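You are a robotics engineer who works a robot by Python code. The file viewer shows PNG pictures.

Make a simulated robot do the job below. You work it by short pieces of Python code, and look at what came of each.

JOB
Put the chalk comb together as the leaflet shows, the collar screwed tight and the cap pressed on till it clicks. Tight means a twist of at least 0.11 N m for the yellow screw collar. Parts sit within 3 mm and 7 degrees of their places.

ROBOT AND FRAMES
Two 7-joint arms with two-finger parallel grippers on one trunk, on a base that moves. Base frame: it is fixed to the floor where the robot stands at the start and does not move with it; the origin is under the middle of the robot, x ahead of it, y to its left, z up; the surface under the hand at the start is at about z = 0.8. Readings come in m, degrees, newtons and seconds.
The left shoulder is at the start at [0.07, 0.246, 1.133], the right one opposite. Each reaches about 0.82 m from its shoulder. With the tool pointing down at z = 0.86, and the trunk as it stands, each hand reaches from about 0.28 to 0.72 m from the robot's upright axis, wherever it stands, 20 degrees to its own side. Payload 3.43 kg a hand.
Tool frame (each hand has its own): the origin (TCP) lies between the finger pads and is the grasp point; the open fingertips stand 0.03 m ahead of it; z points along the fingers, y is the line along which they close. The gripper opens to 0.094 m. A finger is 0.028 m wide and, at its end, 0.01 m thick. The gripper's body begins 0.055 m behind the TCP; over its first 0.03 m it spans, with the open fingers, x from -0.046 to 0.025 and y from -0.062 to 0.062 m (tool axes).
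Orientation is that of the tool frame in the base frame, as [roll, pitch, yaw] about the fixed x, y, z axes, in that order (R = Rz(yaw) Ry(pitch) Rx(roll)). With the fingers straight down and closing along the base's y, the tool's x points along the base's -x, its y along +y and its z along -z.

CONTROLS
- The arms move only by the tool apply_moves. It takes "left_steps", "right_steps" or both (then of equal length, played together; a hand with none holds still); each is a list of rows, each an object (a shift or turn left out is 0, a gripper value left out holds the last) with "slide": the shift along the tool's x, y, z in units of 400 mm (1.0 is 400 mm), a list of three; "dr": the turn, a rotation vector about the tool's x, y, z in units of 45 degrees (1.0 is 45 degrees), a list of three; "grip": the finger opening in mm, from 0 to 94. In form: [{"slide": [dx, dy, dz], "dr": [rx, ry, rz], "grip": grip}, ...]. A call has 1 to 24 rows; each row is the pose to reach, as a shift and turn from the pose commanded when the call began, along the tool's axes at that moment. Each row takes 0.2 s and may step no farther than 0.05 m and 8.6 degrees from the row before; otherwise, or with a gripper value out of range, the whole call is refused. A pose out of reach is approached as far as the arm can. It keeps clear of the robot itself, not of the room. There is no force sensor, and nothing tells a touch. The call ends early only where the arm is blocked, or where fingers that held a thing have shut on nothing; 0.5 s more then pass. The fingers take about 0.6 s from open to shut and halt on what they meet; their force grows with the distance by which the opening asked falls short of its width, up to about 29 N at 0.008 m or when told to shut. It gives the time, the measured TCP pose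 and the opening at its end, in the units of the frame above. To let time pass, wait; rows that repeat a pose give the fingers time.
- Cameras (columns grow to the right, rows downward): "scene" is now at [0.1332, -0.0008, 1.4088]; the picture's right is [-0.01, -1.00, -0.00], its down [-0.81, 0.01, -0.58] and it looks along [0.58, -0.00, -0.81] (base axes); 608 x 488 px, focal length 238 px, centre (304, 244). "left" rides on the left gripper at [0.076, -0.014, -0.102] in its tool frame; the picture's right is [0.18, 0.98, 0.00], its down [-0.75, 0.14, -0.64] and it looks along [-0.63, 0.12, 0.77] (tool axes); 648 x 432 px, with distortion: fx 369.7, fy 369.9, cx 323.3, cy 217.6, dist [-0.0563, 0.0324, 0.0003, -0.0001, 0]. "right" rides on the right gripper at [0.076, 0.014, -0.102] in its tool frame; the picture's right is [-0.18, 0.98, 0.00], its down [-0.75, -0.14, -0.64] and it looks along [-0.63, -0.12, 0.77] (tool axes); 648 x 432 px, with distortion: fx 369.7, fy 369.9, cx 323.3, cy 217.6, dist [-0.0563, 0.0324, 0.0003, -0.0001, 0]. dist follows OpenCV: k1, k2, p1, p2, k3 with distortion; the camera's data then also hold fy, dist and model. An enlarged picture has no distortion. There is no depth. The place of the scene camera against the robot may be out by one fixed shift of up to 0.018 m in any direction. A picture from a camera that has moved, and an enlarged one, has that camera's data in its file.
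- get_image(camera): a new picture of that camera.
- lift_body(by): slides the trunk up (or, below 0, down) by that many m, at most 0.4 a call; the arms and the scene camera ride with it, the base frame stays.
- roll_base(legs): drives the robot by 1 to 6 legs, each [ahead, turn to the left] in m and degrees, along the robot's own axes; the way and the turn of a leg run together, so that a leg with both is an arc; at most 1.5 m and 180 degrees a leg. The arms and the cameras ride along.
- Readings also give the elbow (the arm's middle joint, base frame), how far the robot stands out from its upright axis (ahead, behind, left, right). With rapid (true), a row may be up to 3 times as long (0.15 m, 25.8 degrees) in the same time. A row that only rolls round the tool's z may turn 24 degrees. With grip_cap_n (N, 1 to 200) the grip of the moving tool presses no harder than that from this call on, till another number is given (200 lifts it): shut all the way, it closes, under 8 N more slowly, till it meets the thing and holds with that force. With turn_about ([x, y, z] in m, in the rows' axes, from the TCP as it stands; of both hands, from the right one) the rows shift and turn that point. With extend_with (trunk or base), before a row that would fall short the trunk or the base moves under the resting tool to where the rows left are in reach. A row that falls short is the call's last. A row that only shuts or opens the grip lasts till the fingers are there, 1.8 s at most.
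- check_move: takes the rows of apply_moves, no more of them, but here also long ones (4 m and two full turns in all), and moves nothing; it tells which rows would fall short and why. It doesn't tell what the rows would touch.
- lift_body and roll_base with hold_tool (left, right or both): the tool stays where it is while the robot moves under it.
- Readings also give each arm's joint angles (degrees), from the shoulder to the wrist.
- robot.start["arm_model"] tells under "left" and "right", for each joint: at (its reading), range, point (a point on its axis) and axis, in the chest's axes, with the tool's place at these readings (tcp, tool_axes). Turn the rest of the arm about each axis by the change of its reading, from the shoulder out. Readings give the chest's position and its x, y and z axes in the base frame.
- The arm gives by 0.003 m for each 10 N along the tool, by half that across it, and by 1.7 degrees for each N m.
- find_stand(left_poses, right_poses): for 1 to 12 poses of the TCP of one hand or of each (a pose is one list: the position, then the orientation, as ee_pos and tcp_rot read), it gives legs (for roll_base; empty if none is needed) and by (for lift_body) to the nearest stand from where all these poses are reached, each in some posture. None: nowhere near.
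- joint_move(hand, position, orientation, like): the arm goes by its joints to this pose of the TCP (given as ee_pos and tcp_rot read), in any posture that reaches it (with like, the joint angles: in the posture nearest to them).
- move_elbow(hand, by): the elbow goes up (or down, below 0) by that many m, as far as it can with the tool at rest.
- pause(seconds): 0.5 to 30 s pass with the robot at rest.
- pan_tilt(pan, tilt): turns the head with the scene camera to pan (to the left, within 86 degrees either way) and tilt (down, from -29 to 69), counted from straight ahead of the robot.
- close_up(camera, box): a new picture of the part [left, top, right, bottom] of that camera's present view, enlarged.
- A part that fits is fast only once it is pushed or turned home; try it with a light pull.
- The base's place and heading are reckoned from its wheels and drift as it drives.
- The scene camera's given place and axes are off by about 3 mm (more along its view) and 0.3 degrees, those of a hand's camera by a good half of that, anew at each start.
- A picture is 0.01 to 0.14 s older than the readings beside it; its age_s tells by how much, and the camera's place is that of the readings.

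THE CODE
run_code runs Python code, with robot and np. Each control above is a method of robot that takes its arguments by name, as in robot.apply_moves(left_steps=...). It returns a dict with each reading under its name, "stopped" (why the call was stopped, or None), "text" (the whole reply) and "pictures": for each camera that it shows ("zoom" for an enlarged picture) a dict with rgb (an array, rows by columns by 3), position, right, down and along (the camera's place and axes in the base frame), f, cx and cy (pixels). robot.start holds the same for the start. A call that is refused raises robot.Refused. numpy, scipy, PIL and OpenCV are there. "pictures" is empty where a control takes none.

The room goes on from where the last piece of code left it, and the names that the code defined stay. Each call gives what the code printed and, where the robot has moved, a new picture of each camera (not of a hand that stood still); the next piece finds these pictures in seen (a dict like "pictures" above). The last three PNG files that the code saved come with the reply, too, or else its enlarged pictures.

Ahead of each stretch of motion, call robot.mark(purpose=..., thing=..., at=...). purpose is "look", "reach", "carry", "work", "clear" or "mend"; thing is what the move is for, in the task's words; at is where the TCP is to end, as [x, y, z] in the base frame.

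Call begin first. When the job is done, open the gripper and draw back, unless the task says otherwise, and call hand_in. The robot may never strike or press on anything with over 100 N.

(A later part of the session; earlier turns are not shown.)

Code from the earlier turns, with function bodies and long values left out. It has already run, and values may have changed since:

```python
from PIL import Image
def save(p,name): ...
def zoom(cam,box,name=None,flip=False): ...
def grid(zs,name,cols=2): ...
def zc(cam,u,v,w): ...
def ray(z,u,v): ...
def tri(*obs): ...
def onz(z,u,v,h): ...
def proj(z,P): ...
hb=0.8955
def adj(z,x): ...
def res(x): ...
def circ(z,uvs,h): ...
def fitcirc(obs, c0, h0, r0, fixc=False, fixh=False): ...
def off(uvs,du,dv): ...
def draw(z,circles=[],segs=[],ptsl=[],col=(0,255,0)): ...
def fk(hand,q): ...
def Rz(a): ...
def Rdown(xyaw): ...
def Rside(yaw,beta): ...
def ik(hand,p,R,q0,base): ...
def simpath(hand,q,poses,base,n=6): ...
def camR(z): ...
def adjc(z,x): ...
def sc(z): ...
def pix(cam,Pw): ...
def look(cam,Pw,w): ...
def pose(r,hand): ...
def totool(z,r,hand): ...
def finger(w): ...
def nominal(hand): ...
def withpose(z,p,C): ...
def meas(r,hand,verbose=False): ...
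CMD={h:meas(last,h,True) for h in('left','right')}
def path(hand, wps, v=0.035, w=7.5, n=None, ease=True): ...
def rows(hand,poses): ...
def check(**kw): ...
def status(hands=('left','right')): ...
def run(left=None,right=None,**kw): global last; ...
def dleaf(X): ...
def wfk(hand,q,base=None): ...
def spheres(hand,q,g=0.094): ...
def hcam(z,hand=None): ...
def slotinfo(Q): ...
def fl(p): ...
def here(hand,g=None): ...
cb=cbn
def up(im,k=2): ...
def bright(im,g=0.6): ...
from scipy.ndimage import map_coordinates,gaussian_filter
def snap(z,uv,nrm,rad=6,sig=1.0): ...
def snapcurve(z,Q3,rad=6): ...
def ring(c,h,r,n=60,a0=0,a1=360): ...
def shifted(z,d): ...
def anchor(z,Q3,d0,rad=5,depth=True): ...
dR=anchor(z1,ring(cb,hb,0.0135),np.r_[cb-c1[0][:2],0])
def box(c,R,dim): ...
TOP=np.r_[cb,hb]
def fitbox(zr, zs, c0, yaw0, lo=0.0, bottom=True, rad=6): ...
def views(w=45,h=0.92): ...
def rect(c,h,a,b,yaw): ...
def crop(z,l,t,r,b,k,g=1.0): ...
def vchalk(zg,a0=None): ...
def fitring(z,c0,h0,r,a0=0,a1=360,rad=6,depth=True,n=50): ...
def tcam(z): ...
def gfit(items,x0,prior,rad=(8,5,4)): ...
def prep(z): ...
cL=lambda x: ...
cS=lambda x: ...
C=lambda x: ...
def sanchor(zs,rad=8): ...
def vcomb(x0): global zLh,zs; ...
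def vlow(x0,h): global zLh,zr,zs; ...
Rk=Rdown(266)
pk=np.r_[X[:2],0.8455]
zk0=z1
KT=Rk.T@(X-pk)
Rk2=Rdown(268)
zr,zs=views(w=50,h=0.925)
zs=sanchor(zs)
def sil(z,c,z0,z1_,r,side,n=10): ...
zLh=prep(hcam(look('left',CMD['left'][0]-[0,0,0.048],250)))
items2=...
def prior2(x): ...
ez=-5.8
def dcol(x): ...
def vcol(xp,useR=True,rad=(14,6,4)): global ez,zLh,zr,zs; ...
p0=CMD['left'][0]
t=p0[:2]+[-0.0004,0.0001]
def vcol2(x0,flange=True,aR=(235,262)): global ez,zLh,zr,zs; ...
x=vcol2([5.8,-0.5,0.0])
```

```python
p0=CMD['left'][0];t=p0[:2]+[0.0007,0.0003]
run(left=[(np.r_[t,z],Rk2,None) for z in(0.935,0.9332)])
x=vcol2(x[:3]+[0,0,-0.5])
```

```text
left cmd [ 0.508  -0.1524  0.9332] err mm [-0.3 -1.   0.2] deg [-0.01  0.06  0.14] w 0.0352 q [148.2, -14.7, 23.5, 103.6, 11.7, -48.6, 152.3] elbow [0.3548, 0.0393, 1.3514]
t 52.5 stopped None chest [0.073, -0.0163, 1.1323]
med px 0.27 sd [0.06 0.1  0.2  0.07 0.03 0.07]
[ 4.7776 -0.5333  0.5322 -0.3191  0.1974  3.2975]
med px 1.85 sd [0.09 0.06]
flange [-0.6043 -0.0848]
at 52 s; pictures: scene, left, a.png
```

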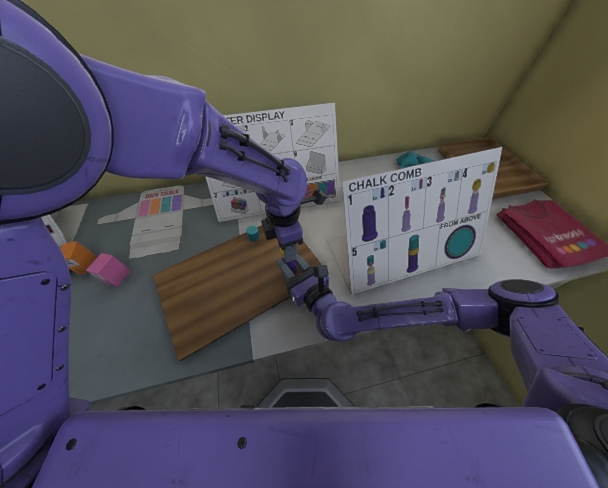

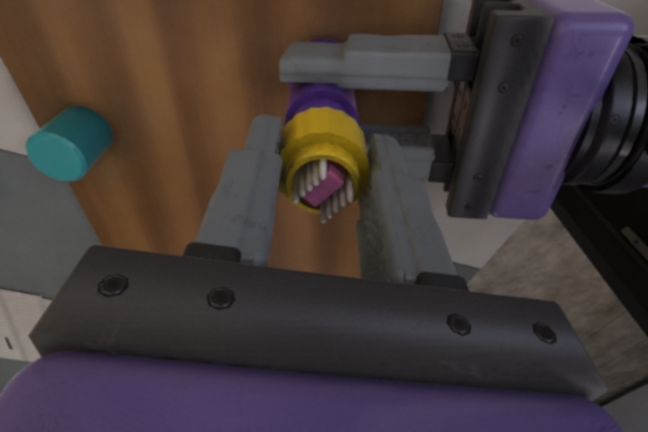

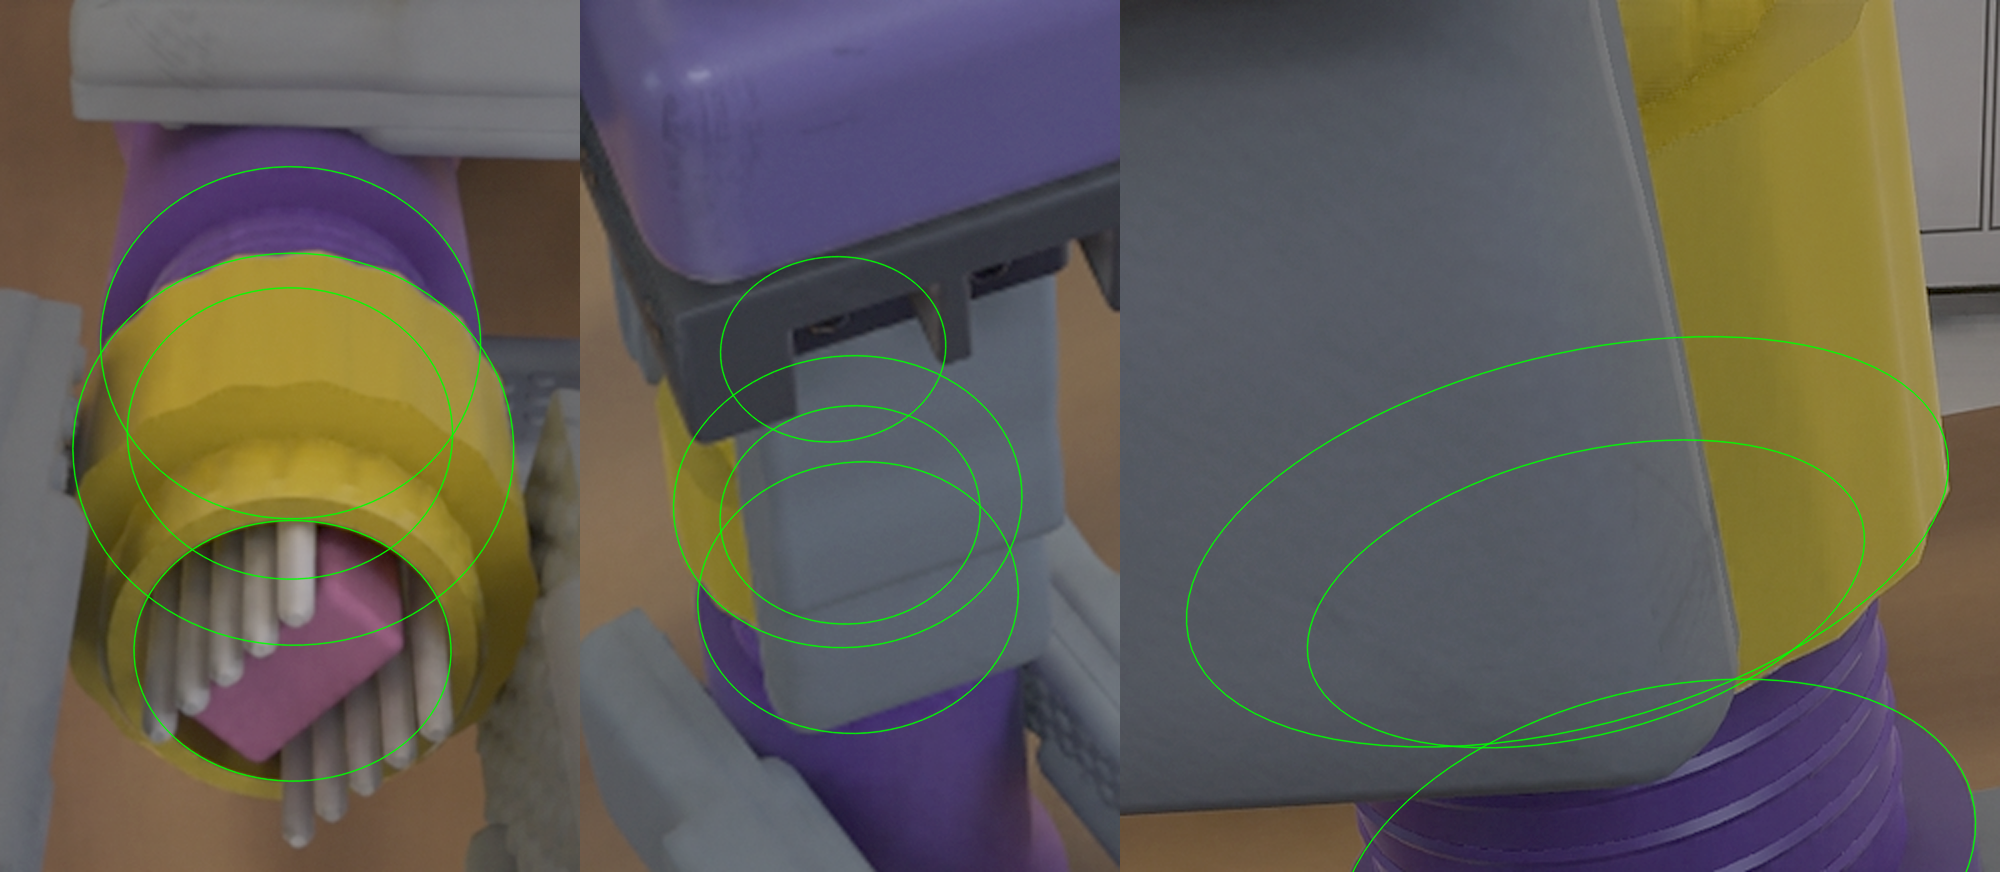

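```python
p0=CMD['left'][0];t=p0[:2]+[0.0002,-0.0001]
run(left=[(np.r_[t,z],Rk2,None) for z in(0.9315,0.9295,0.9275,0.926)])
x=vcol2(x[:3],flange=False)
```

```text
left cmd [ 0.5082 -0.1525  0.926 ] err mm [ 0.6 -0.7  3.9] deg [-0.1   0.04  0.13] w 0.0352 q [147.6, -14.9, 23.3, 103.4, 11.6, -48.0, 152.0] elbow [0.3592, 0.0377, 1.3513]
t 53.4 stopped None chest [0.0727, -0.0162, 1.1324]
med px 1.46 sd [0.15 0.18 0.33 0.15 0.04 0.14]
[ 4.2273 -0.7892  1.8304 -0.6708 -0.1321 -2.6724]
at 53 s; pictures: scene, left, a.png
```

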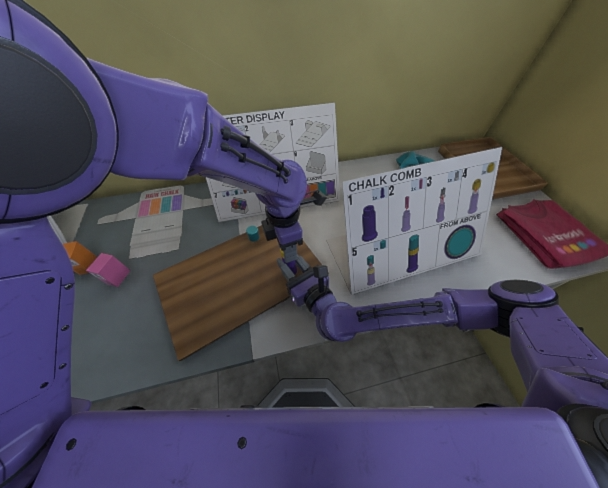

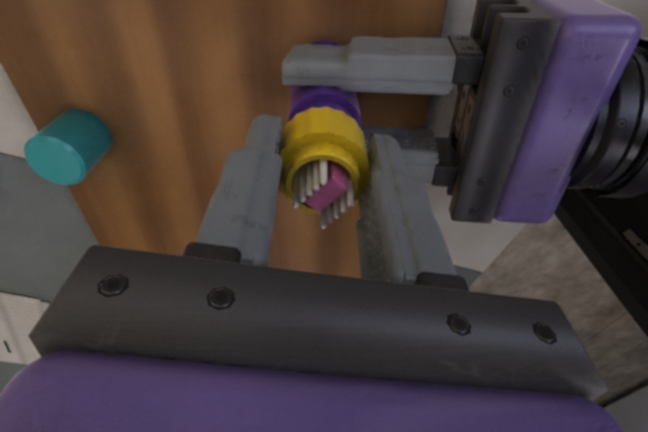

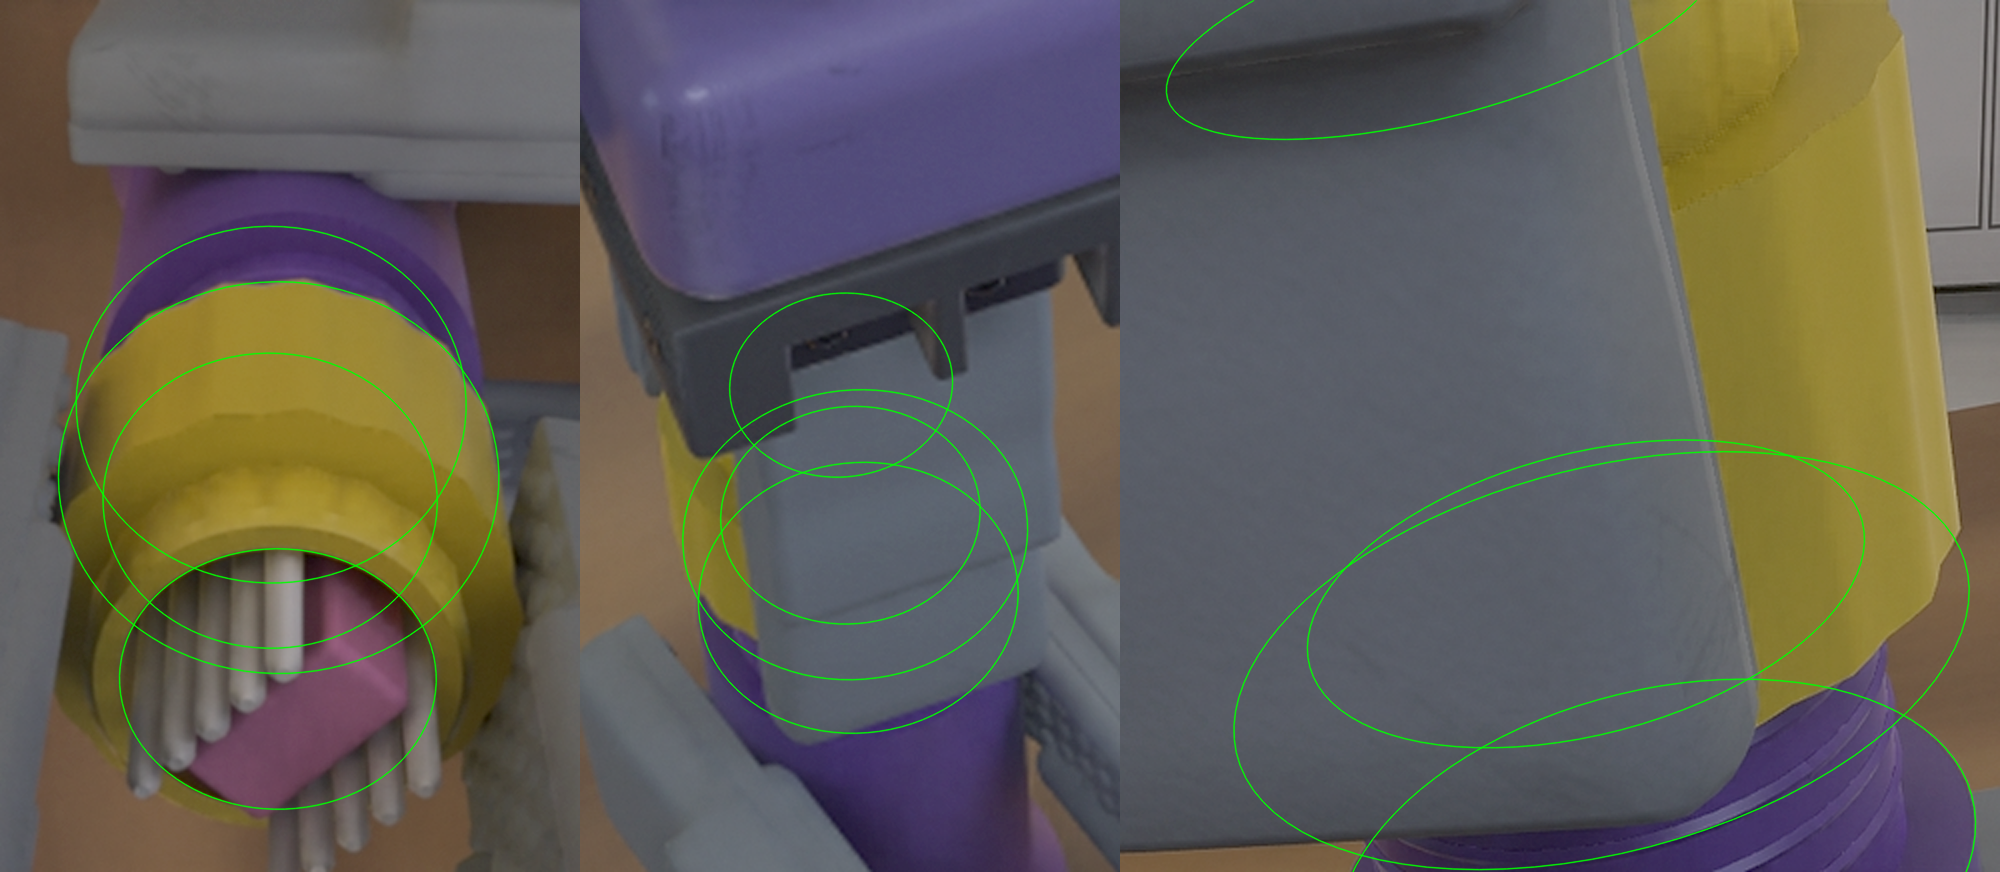

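```python
x=vcol2([5.0,-0.5,5.0],flange=False)
status(['right'])
z1=prep(hcam(look('left',CMD['left'][0]-[0,0,0.0195],210)))
Image.fromarray(np.hstack([up(bright(zk0['rgb'][:,150:500],0.7)),up(bright(z1['rgb'][:,150:500],0.7))])).save('b.png')
```

```text
med px 0.31 sd [0.06 0.1  0.22 0.07 0.03 0.08]
[ 5.9844 -0.6705  5.2632  1.077   0.0975  0.612 ]
right cmd [ 0.4964 -0.1569  0.8594] err mm [-1.  -0.3 -0.8] deg [-0.12 -0.15 -0.24] w 0.0324 q [55.8, 34.5, 75.9, 117.7, -59.6, 68.3, 82.4] elbow [0.1742, -0.48, 0.985]
t 53.4 stopped None chest [0.0727, -0.0162, 1.1324]
at 53 s; pictures: a.png, b.png
```

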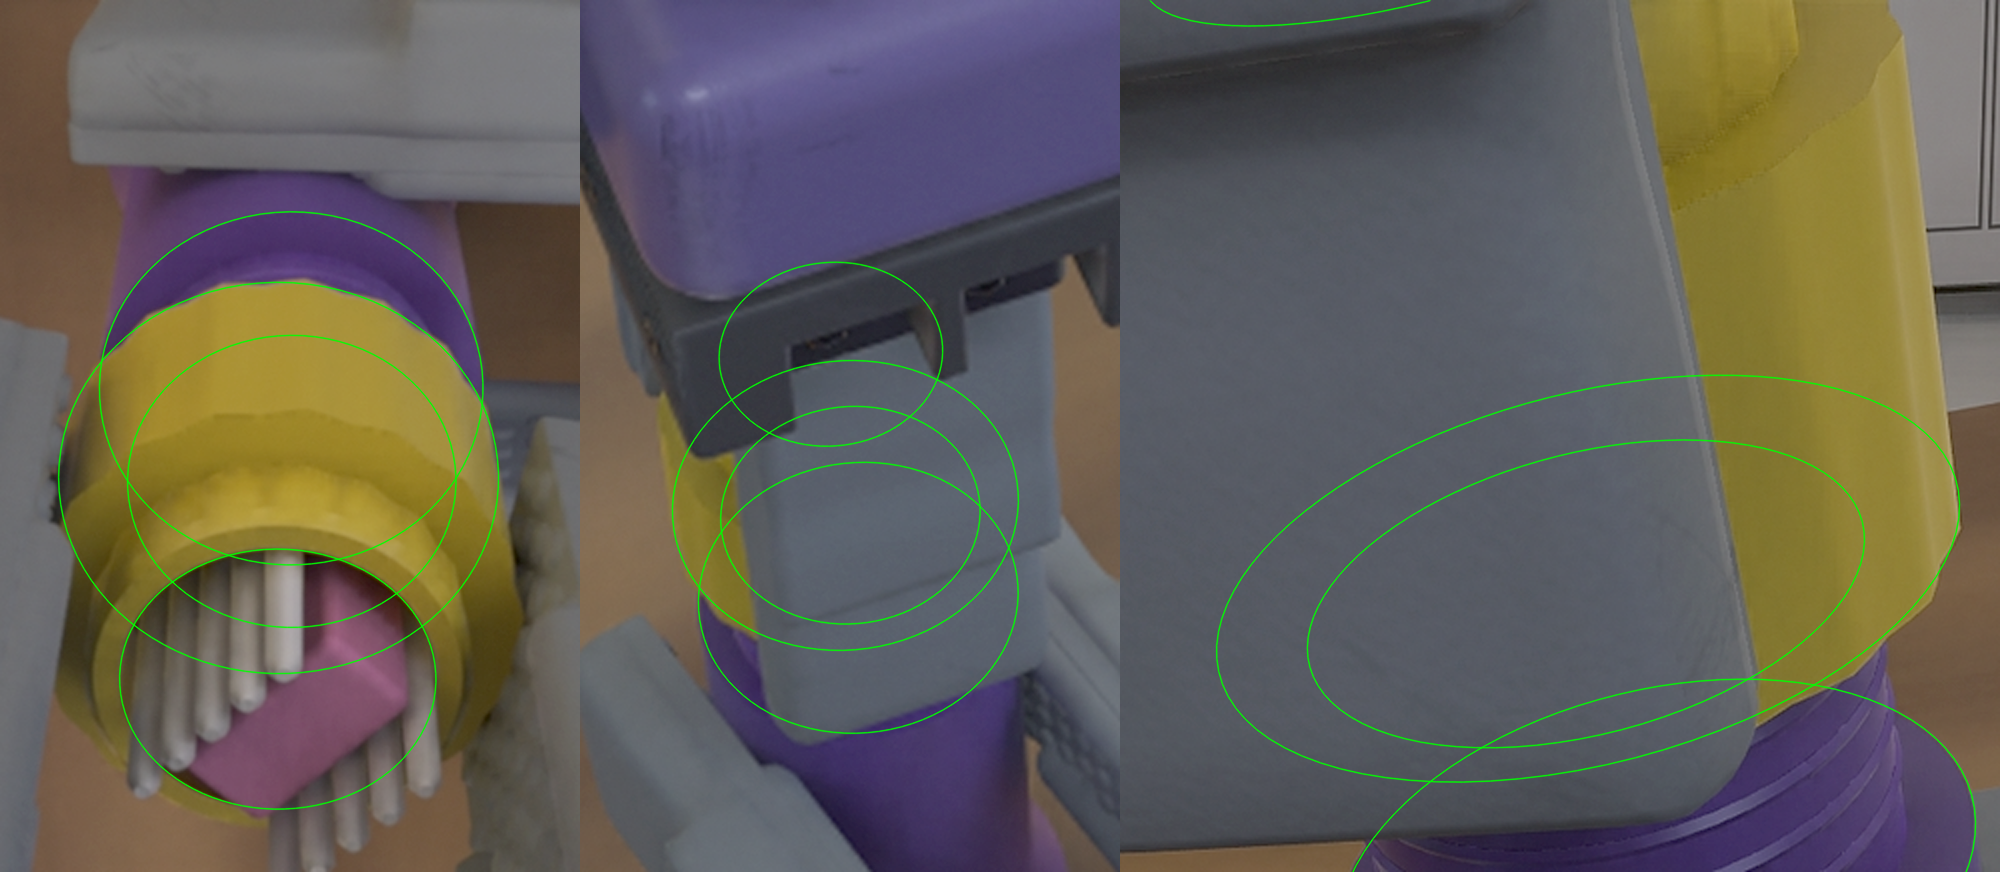

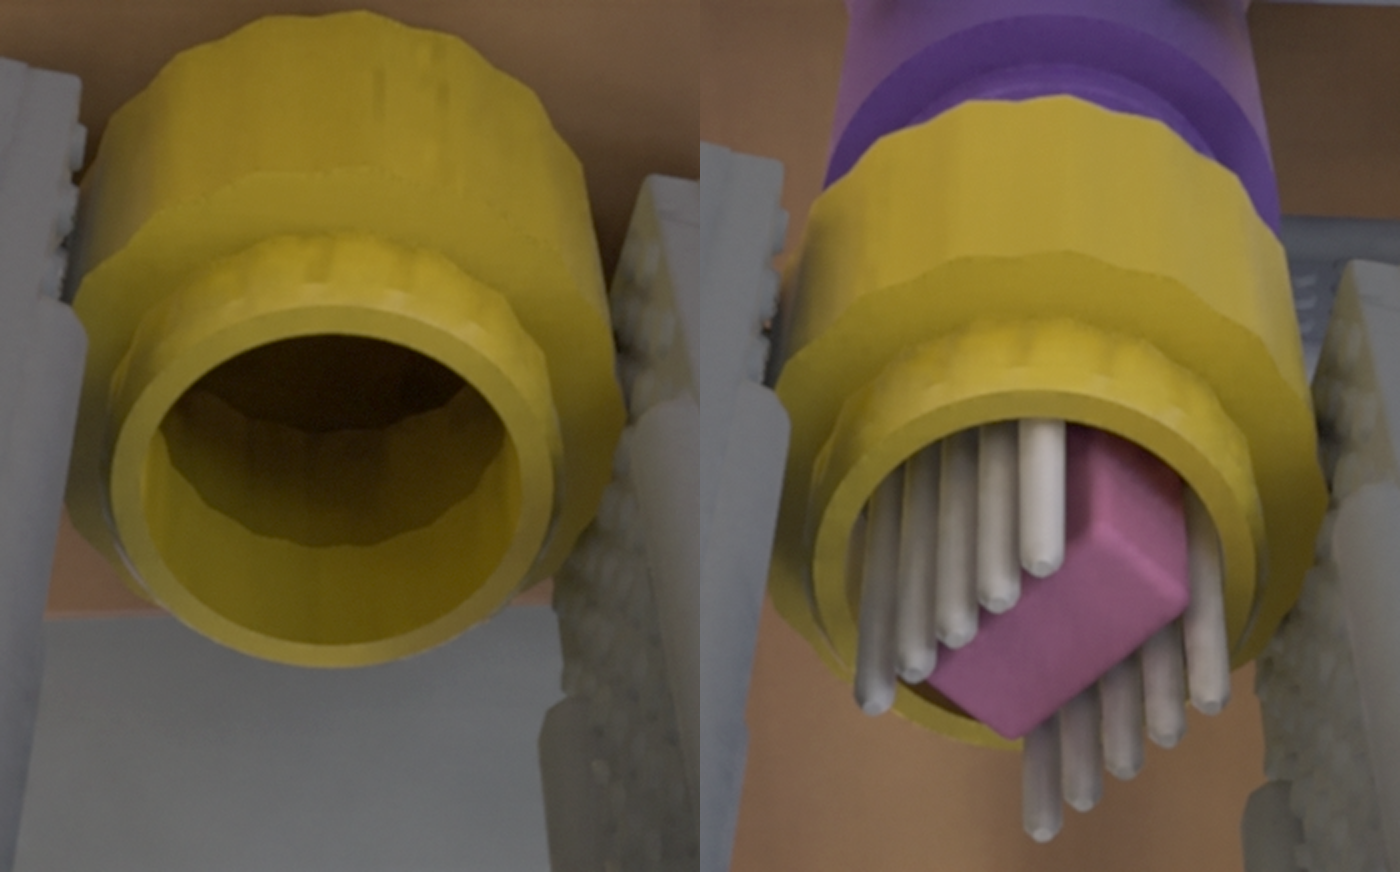

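```python
p0=CMD['left'][0];t=p0[:2]+[-0.0009,0.0]
robot.mark(purpose='mend',thing='yellow screw collar, off the rim',at=fl(np.r_[t,0.9295]))
run(left=[(np.r_[p0[:2],0.9295],Rk2,None),(np.r_[t,0.9298],Rk2,None)])
x=vcol2([5.6,-0.6,0.6],flange=False)
```

```text
left cmd [ 0.5073 -0.1525  0.9298] err mm [ 0.9 -0.9  0.1] deg [-0.04  0.04  0.1 ] w 0.0352 q [147.7, -15.0, 23.3, 103.5, 11.7, -48.0, 152.0] elbow [0.3551, 0.0389, 1.352]
t 54.1 stopped None chest [0.073, -0.0163, 1.1322]
med px 0.32 sd [0.06 0.13 0.28 0.07 0.03 0.08]
[ 5.6309 -0.8035 -0.1463 -0.1555 -0.0443 -0.9779]
at 54 s; pictures: scene, a.png
```

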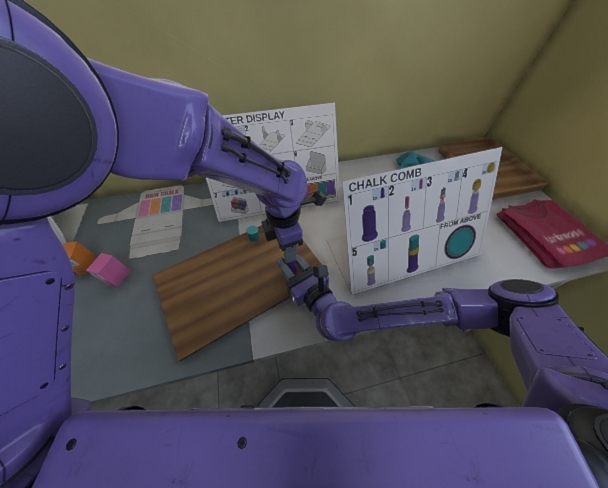

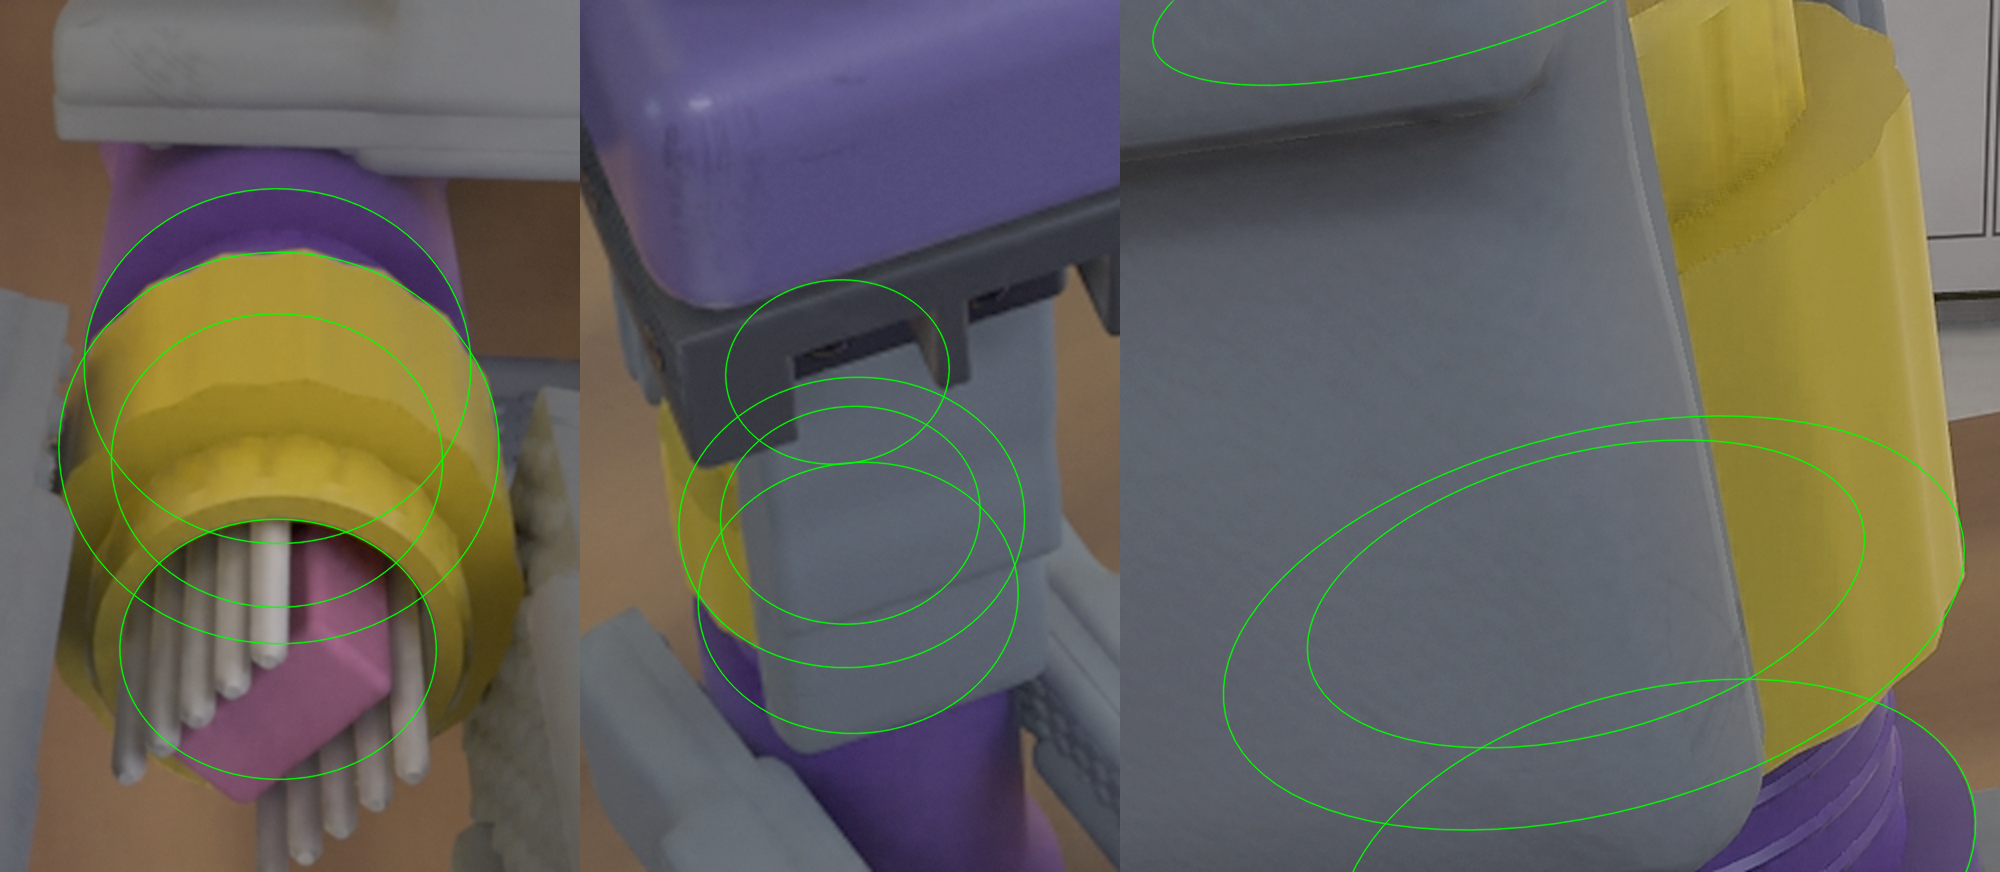

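```python
import io,contextlib
def ymask(im):
    im=im.astype(float);return (im[...,0]>1.8*im[...,2]+8)&(im[...,1]>0.74*im[...,0])
def vcol3(Dxy,zs_=(-3,-1.5,0,1.5,3,4.5,6),aR=(235,262),side=-1):
    global zLh,zs,zr,ez
    zLh=prep(hcam(look('left',CMD['left'][0]-[0,0,0.035],250)));zr,zs=views(w=50,h=0.915);zr=prep(shifted(hcam(zoom('right',[190,20,430,181]),'right'),dR));prep(zs)
    p,R=CMD['left'];yw=np.degrees(np.arctan2(R[1,0],R[0,0]));cR=lambda x:zr;best=None
    it=[(cL,lambda x:ring(cb,hb-0.016,0.017,30,yw-45,yw+45)),items2[3],(cR,lambda x:sil(zr,C(x),C(x)[2]+0.002,C(x)[2]+0.015,0.0179,side)),(cR,lambda x:ring(C(x),C(x)[2]-0.0005,0.0179,14,*aR))]
    for ez in zs_:
        D0=np.r_[Dxy,ez];c0=(p+D0/1000+R@KT-[0,0,0.0275]-TOP)*1000
        with contextlib.redirect_stdout(io.StringIO()): x=gfit(it,np.r_[D0,c0],prior2,rad=(12,6,4))
        sc_=sum(np.minimum(snapcurve(cf(x),qf(x),1.5)[2],12).sum() for cf,qf in it)
        if best is None or sc_>best[0]: best=(sc_,x)
    x=best[1];print(x);dcol(x);return x
t=CMD['left'][0][:2]
robot.mark(purpose='carry',thing='yellow screw collar',at=fl(np.r_[t,0.92]))
run(left=[(np.r_[t,z],Rk2,None) for z in(0.928,0.926,0.924,0.9225)])
x=vcol3(x[:2])
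```

```text
left cmd [ 0.5073 -0.1525  0.9225] err mm [ 1.1 -0.5  2.2] deg [-0.01  0.1   0.07] w 0.0352 q [146.9, -15.3, 23.0, 103.2, 11.6, -47.4, 151.7] elbow [0.361, 0.0343, 1.3481]
t 55.2 stopped None chest [0.0728, -0.0162, 1.1323]
[  6.2216  -1.3114  -3.6453   0.4846   0.0832 -12.8697]
at 55 s; pictures: scene, left, a.png
```

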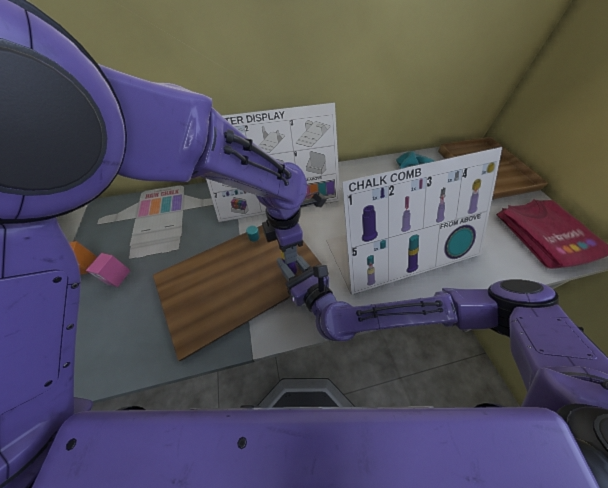

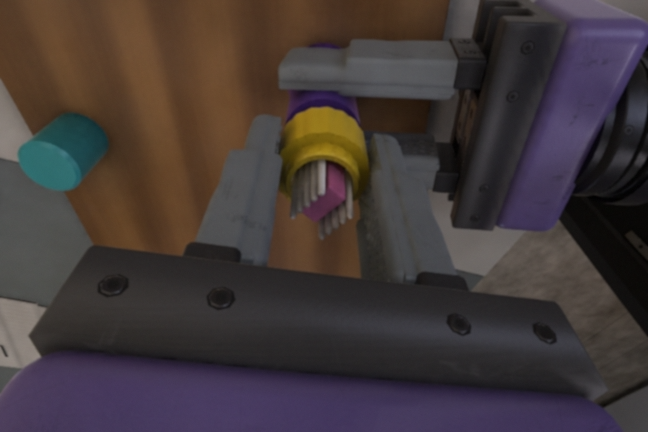

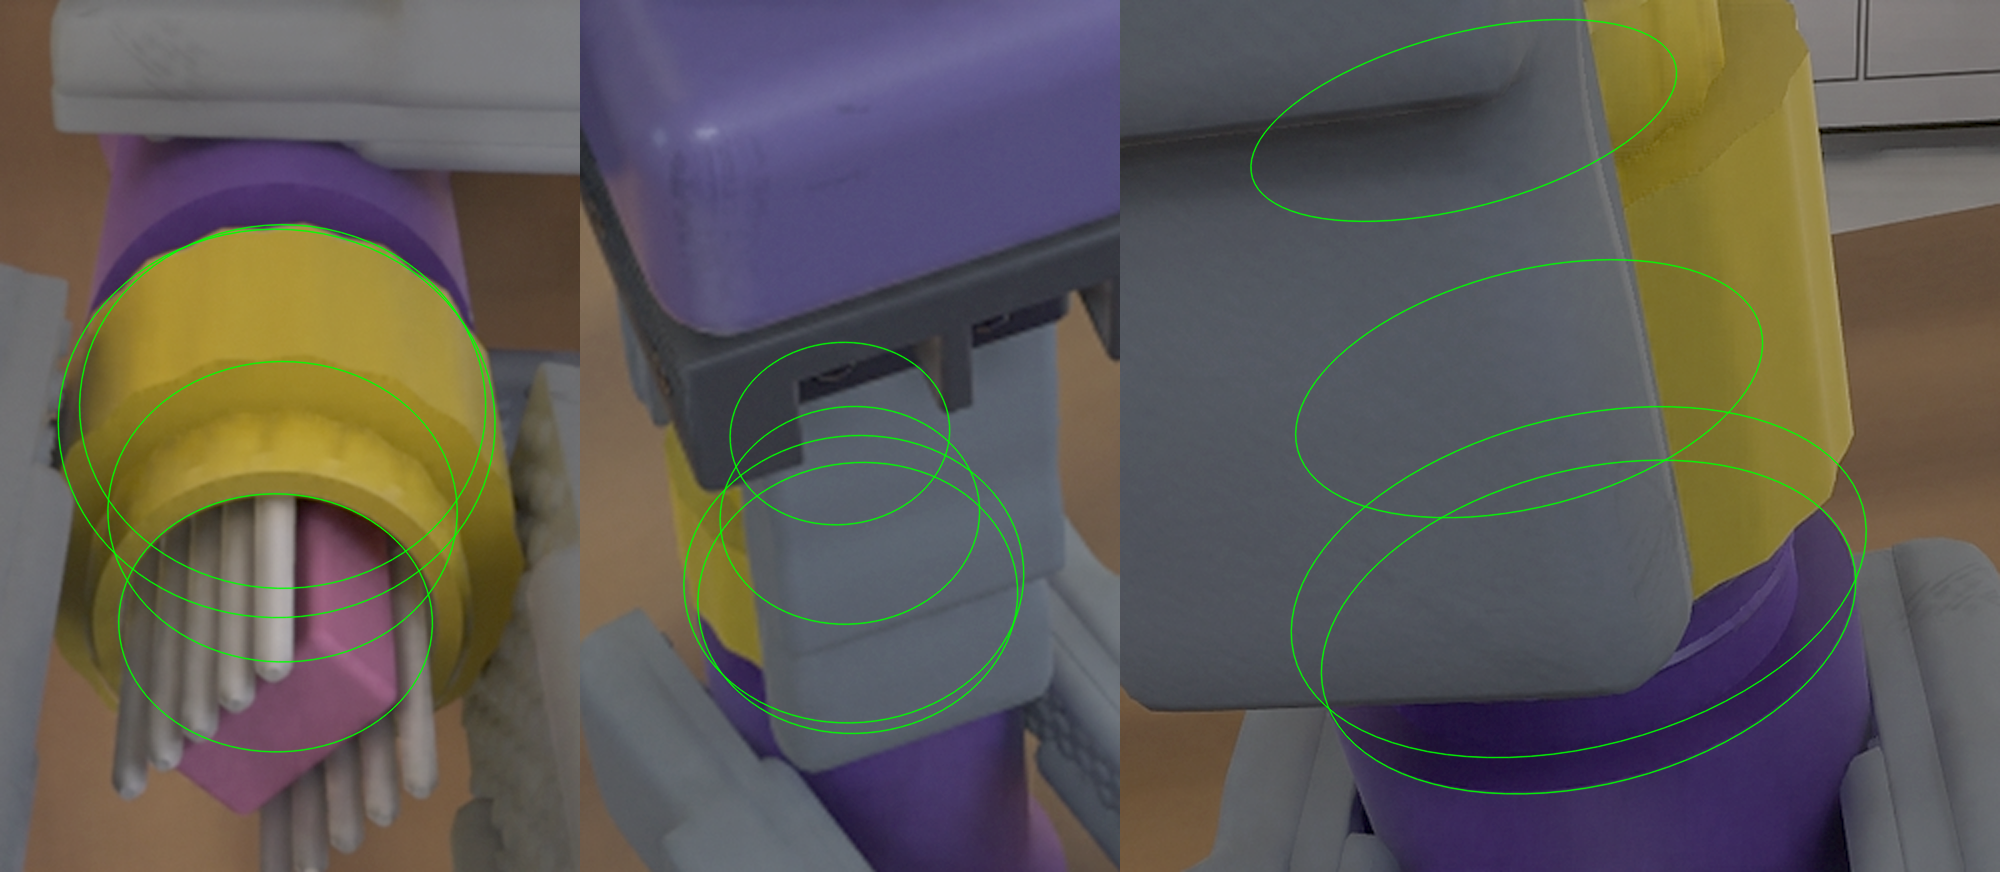

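```python
def rview(): return prep(shifted(hcam(zoom('right',[190,10,430,171]),'right'),dR))
def edgeh(z,mask,r=0.0179,h0=-0.02,h1=0.01,lowest=True):
    M=gaussian_filter(mask(z['rgb']).astype(float),1);out=[]
    hs=np.arange(h0,h1,0.00005)
    for a in range(135,265,4):
        Q=np.stack([0*hs+cb[0]+r*np.cos(np.radians(a)),0*hs+cb[1]+r*np.sin(np.radians(a)),hb+hs],1);q=proj(z,Q)
        v=map_coordinates(M,[q[:,1],q[:,0]],order=1)>0.5
        if v.sum()>60: out.append((a,round(hs[np.argmax(v)]*1000,1)))
    return out
def colh():
    z=rview();o=edgeh(z,ymask);hs=np.array([h for a,h in o])
    print('collar bottom mm',np.median(hs) if len(hs) else None,[(a,float(h)) for a,h in o][::2]);return z
z=colh()
x=vcol2([5.8,-0.8,1.5],flange=False)
```

```text
collar bottom mm -5.25 [(219, -5.2), (227, -5.3), (235, -5.4), (243, -5.1), (251, -5.7), (259, -4.9)]
med px 0.42 sd [0.06 0.11 0.24 0.08 0.03 0.09]
[ 5.8691 -0.8594  3.3637  0.204   0.0262 -5.0388]
at 55 s; pictures: a.png
```

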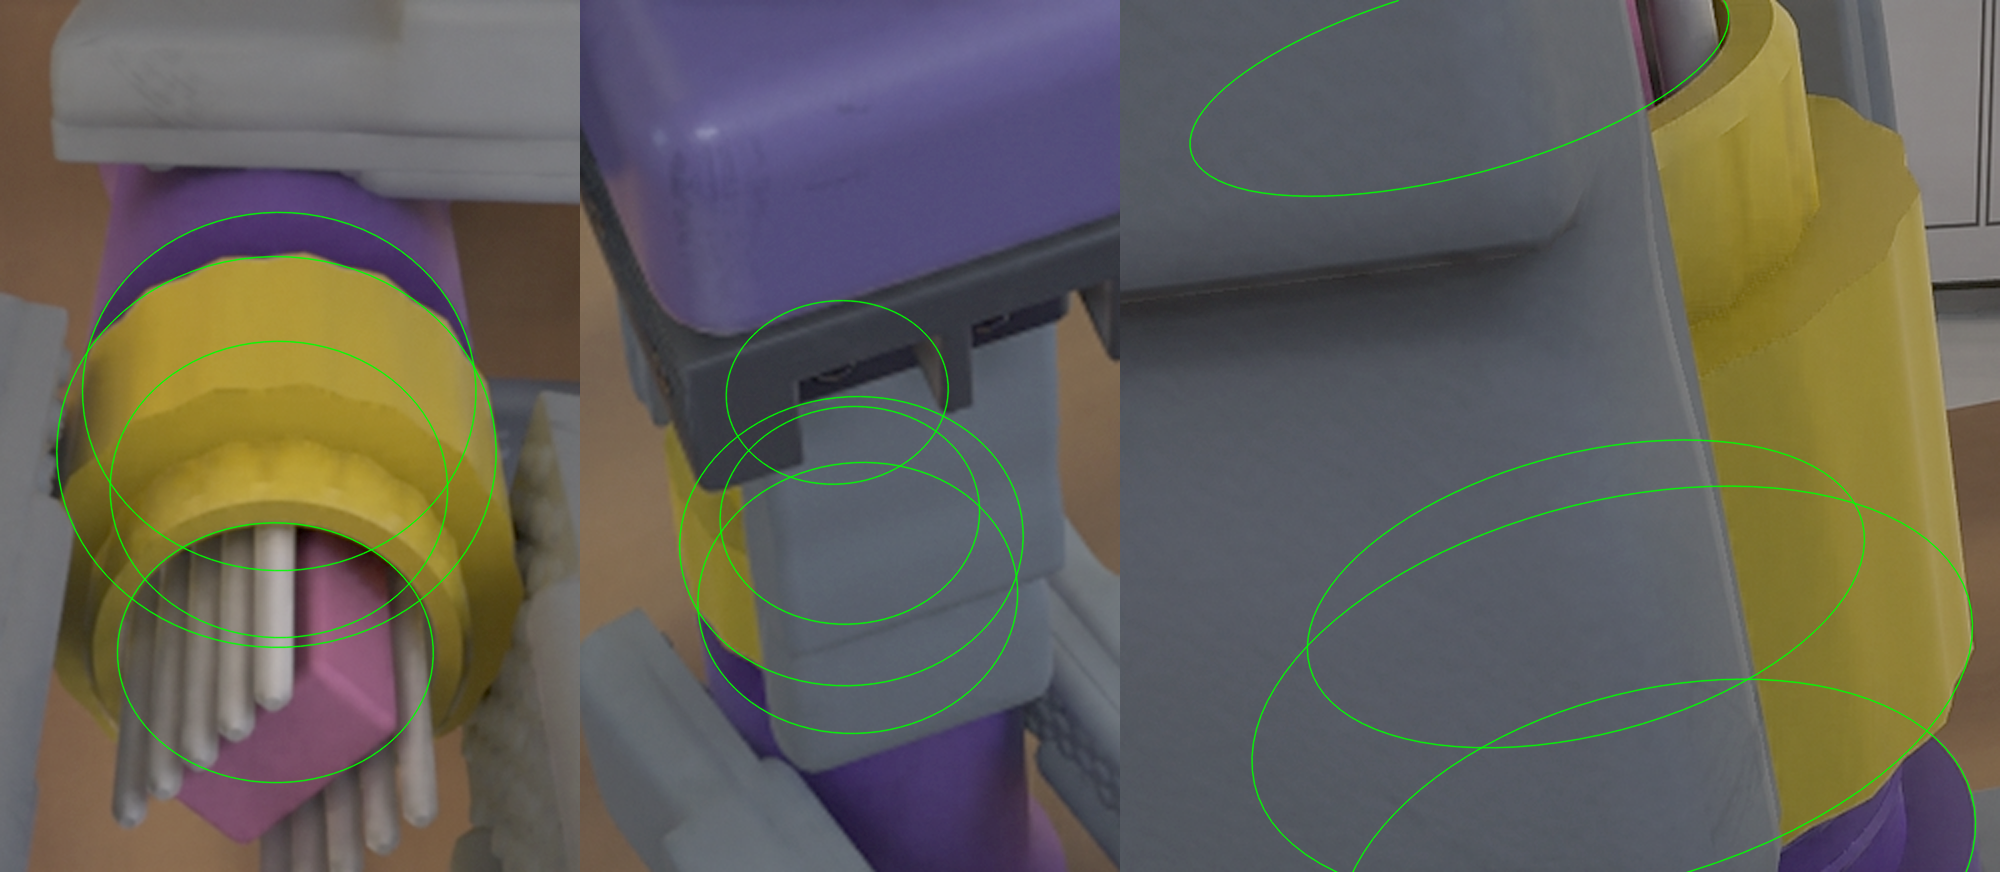

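```python
zz=crop(cL(x),200,230,440,436,4,0.7)
tips=[TOP+Rz(54.5)@[u*0.001,v*0.001,0.0393] for u in(-6.6,-3.3,0,3.3,6.6) for v in(-6.45,6.45)]
im1=draw(zz,[(C(x),C(x)[2]+0.0275,0.0112)],[],tips)
Xk=pk+Rk@KT
z3=crop(zk0,180,140,460,346,4,0.5)
im2=draw(z3,[(Xk,Xk[2],0.0112)],[ring(Xk,Xk[2]-h,0.0112,12,75,100) for h in(0.007,0.009,0.011)]+[ring(Xk,Xk[2]-0.0275,r_,12,75,100) for r_ in(0.0135,0.0145,0.0155)])
Image.fromarray(np.hstack([im1,im2])).save('a.png')
```

```text
at 55 s; pictures: none, as the robot has not moved
```

View /workdir/runs/start0/a.png

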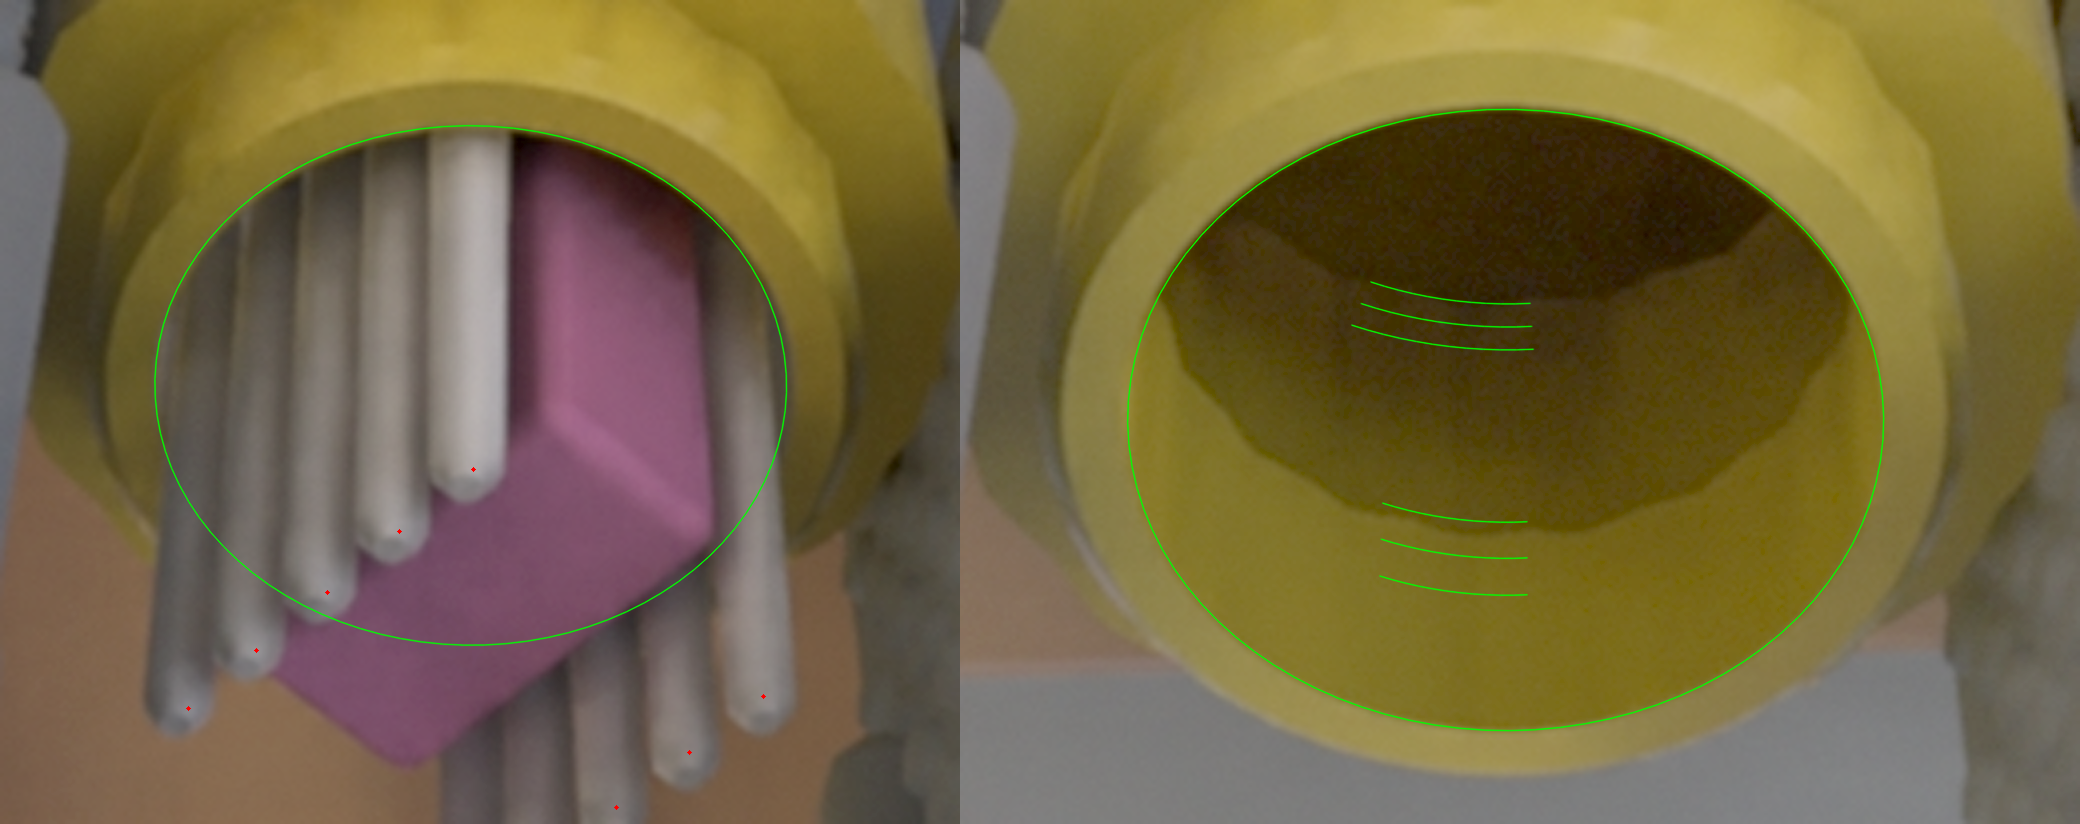

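```python
KT2=np.r_[KT[:2],0];PA=(CMD['left'][0]+Rk2@KT2)[:2]
def screwpose(yaw,z,g=None):
    R=Rdown(yaw);return (np.r_[PA,z]-R@KT2,R,g)
robot.mark(purpose='work',thing='yellow screw collar',at=fl(np.r_[PA,0.92]))
run(left=[screwpose(268-a,0.9235) for a in(6,20,34,48,62,76,88)])
z=colh()
zLh=prep(hcam(look('left',CMD['left'][0]-[0,0,0.015],250)))
grid([draw(z,[(cb,hb-0.016,0.017)]),draw(shifted(zLh,np.array([0.0058,-0.0008,0.001])),[(cb,hb-0.016,0.017)],[],tips)],'a.png')
```

```text
left cmd [ 0.5077 -0.1533  0.9235] err mm [ 2.2 -0.8  0.5] deg [-0.01 -0.19 -0.08] w 0.0352 q [137.5, 1.4, 35.0, 103.3, -20.3, -53.2, 89.2] elbow [0.4283, 0.0908, 1.3315]
t 57.5 stopped None chest [0.073, -0.0163, 1.1324]
collar bottom mm -6.1 [(135, -5.8), (143, -6.6), (151, -6.1), (159, -6.0), (167, -6.2), (175, -6.0), (183, -6.2), (191, -6.1), (199, -6.2), (207, -6.2), (215, -6.0), (223, -6.2), (231, -5.9), (239, -6.1)]
at 58 s; pictures: scene, left, a.png
```

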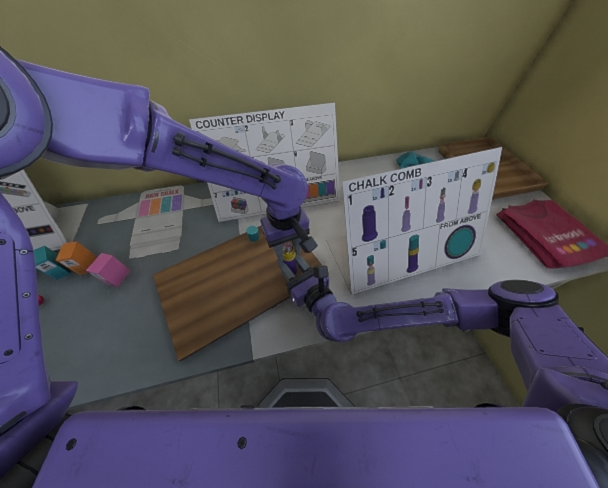

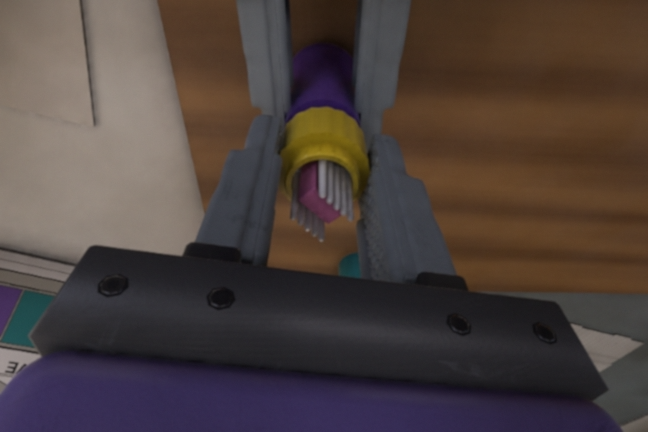

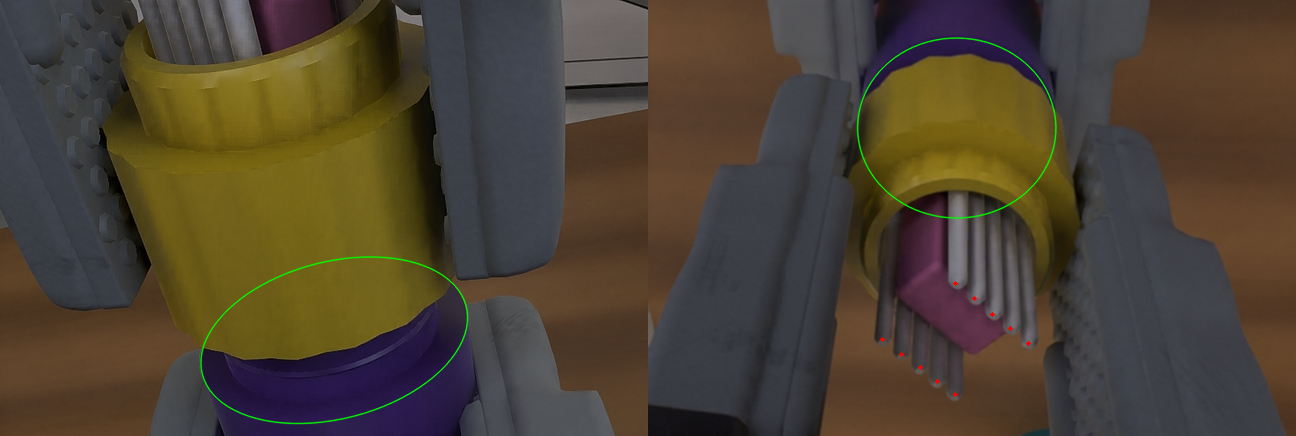

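```python
def sview():
    z=colh();zLh=prep(hcam(look('left',CMD['left'][0]-[0,0,0.015],250)))
    grid([draw(z,[(cb,hb-0.016,0.017)]),draw(shifted(zLh,np.array([0.0058,-0.0008,0.001])),[],[],tips)],'a.png');return z,zLh
run(left=[screwpose(a,z) for a,z in((174,0.9225),(162,0.9215),(150,0.9205))])
S1=sview()
```

```text
left cmd [ 0.5075 -0.1535  0.9205] err mm [ 1.9 -0.9  3.5] deg [-0.4  -0.32  0.26] w 0.0352 q [133.2, 7.1, 40.0, 103.5, -29.5, -57.4, 67.4] elbow [0.4504, 0.1087, 1.3149]
t 58.7 stopped None chest [0.0728, -0.0161, 1.1323]
collar bottom mm -6.4 [(135, -6.8), (143, -6.4), (151, -6.4), (159, -6.4), (167, -6.2), (175, -6.5), (183, -6.2), (191, -6.5), (199, -6.4), (207, -6.3)]
at 59 s; pictures: scene, left, a.png
```

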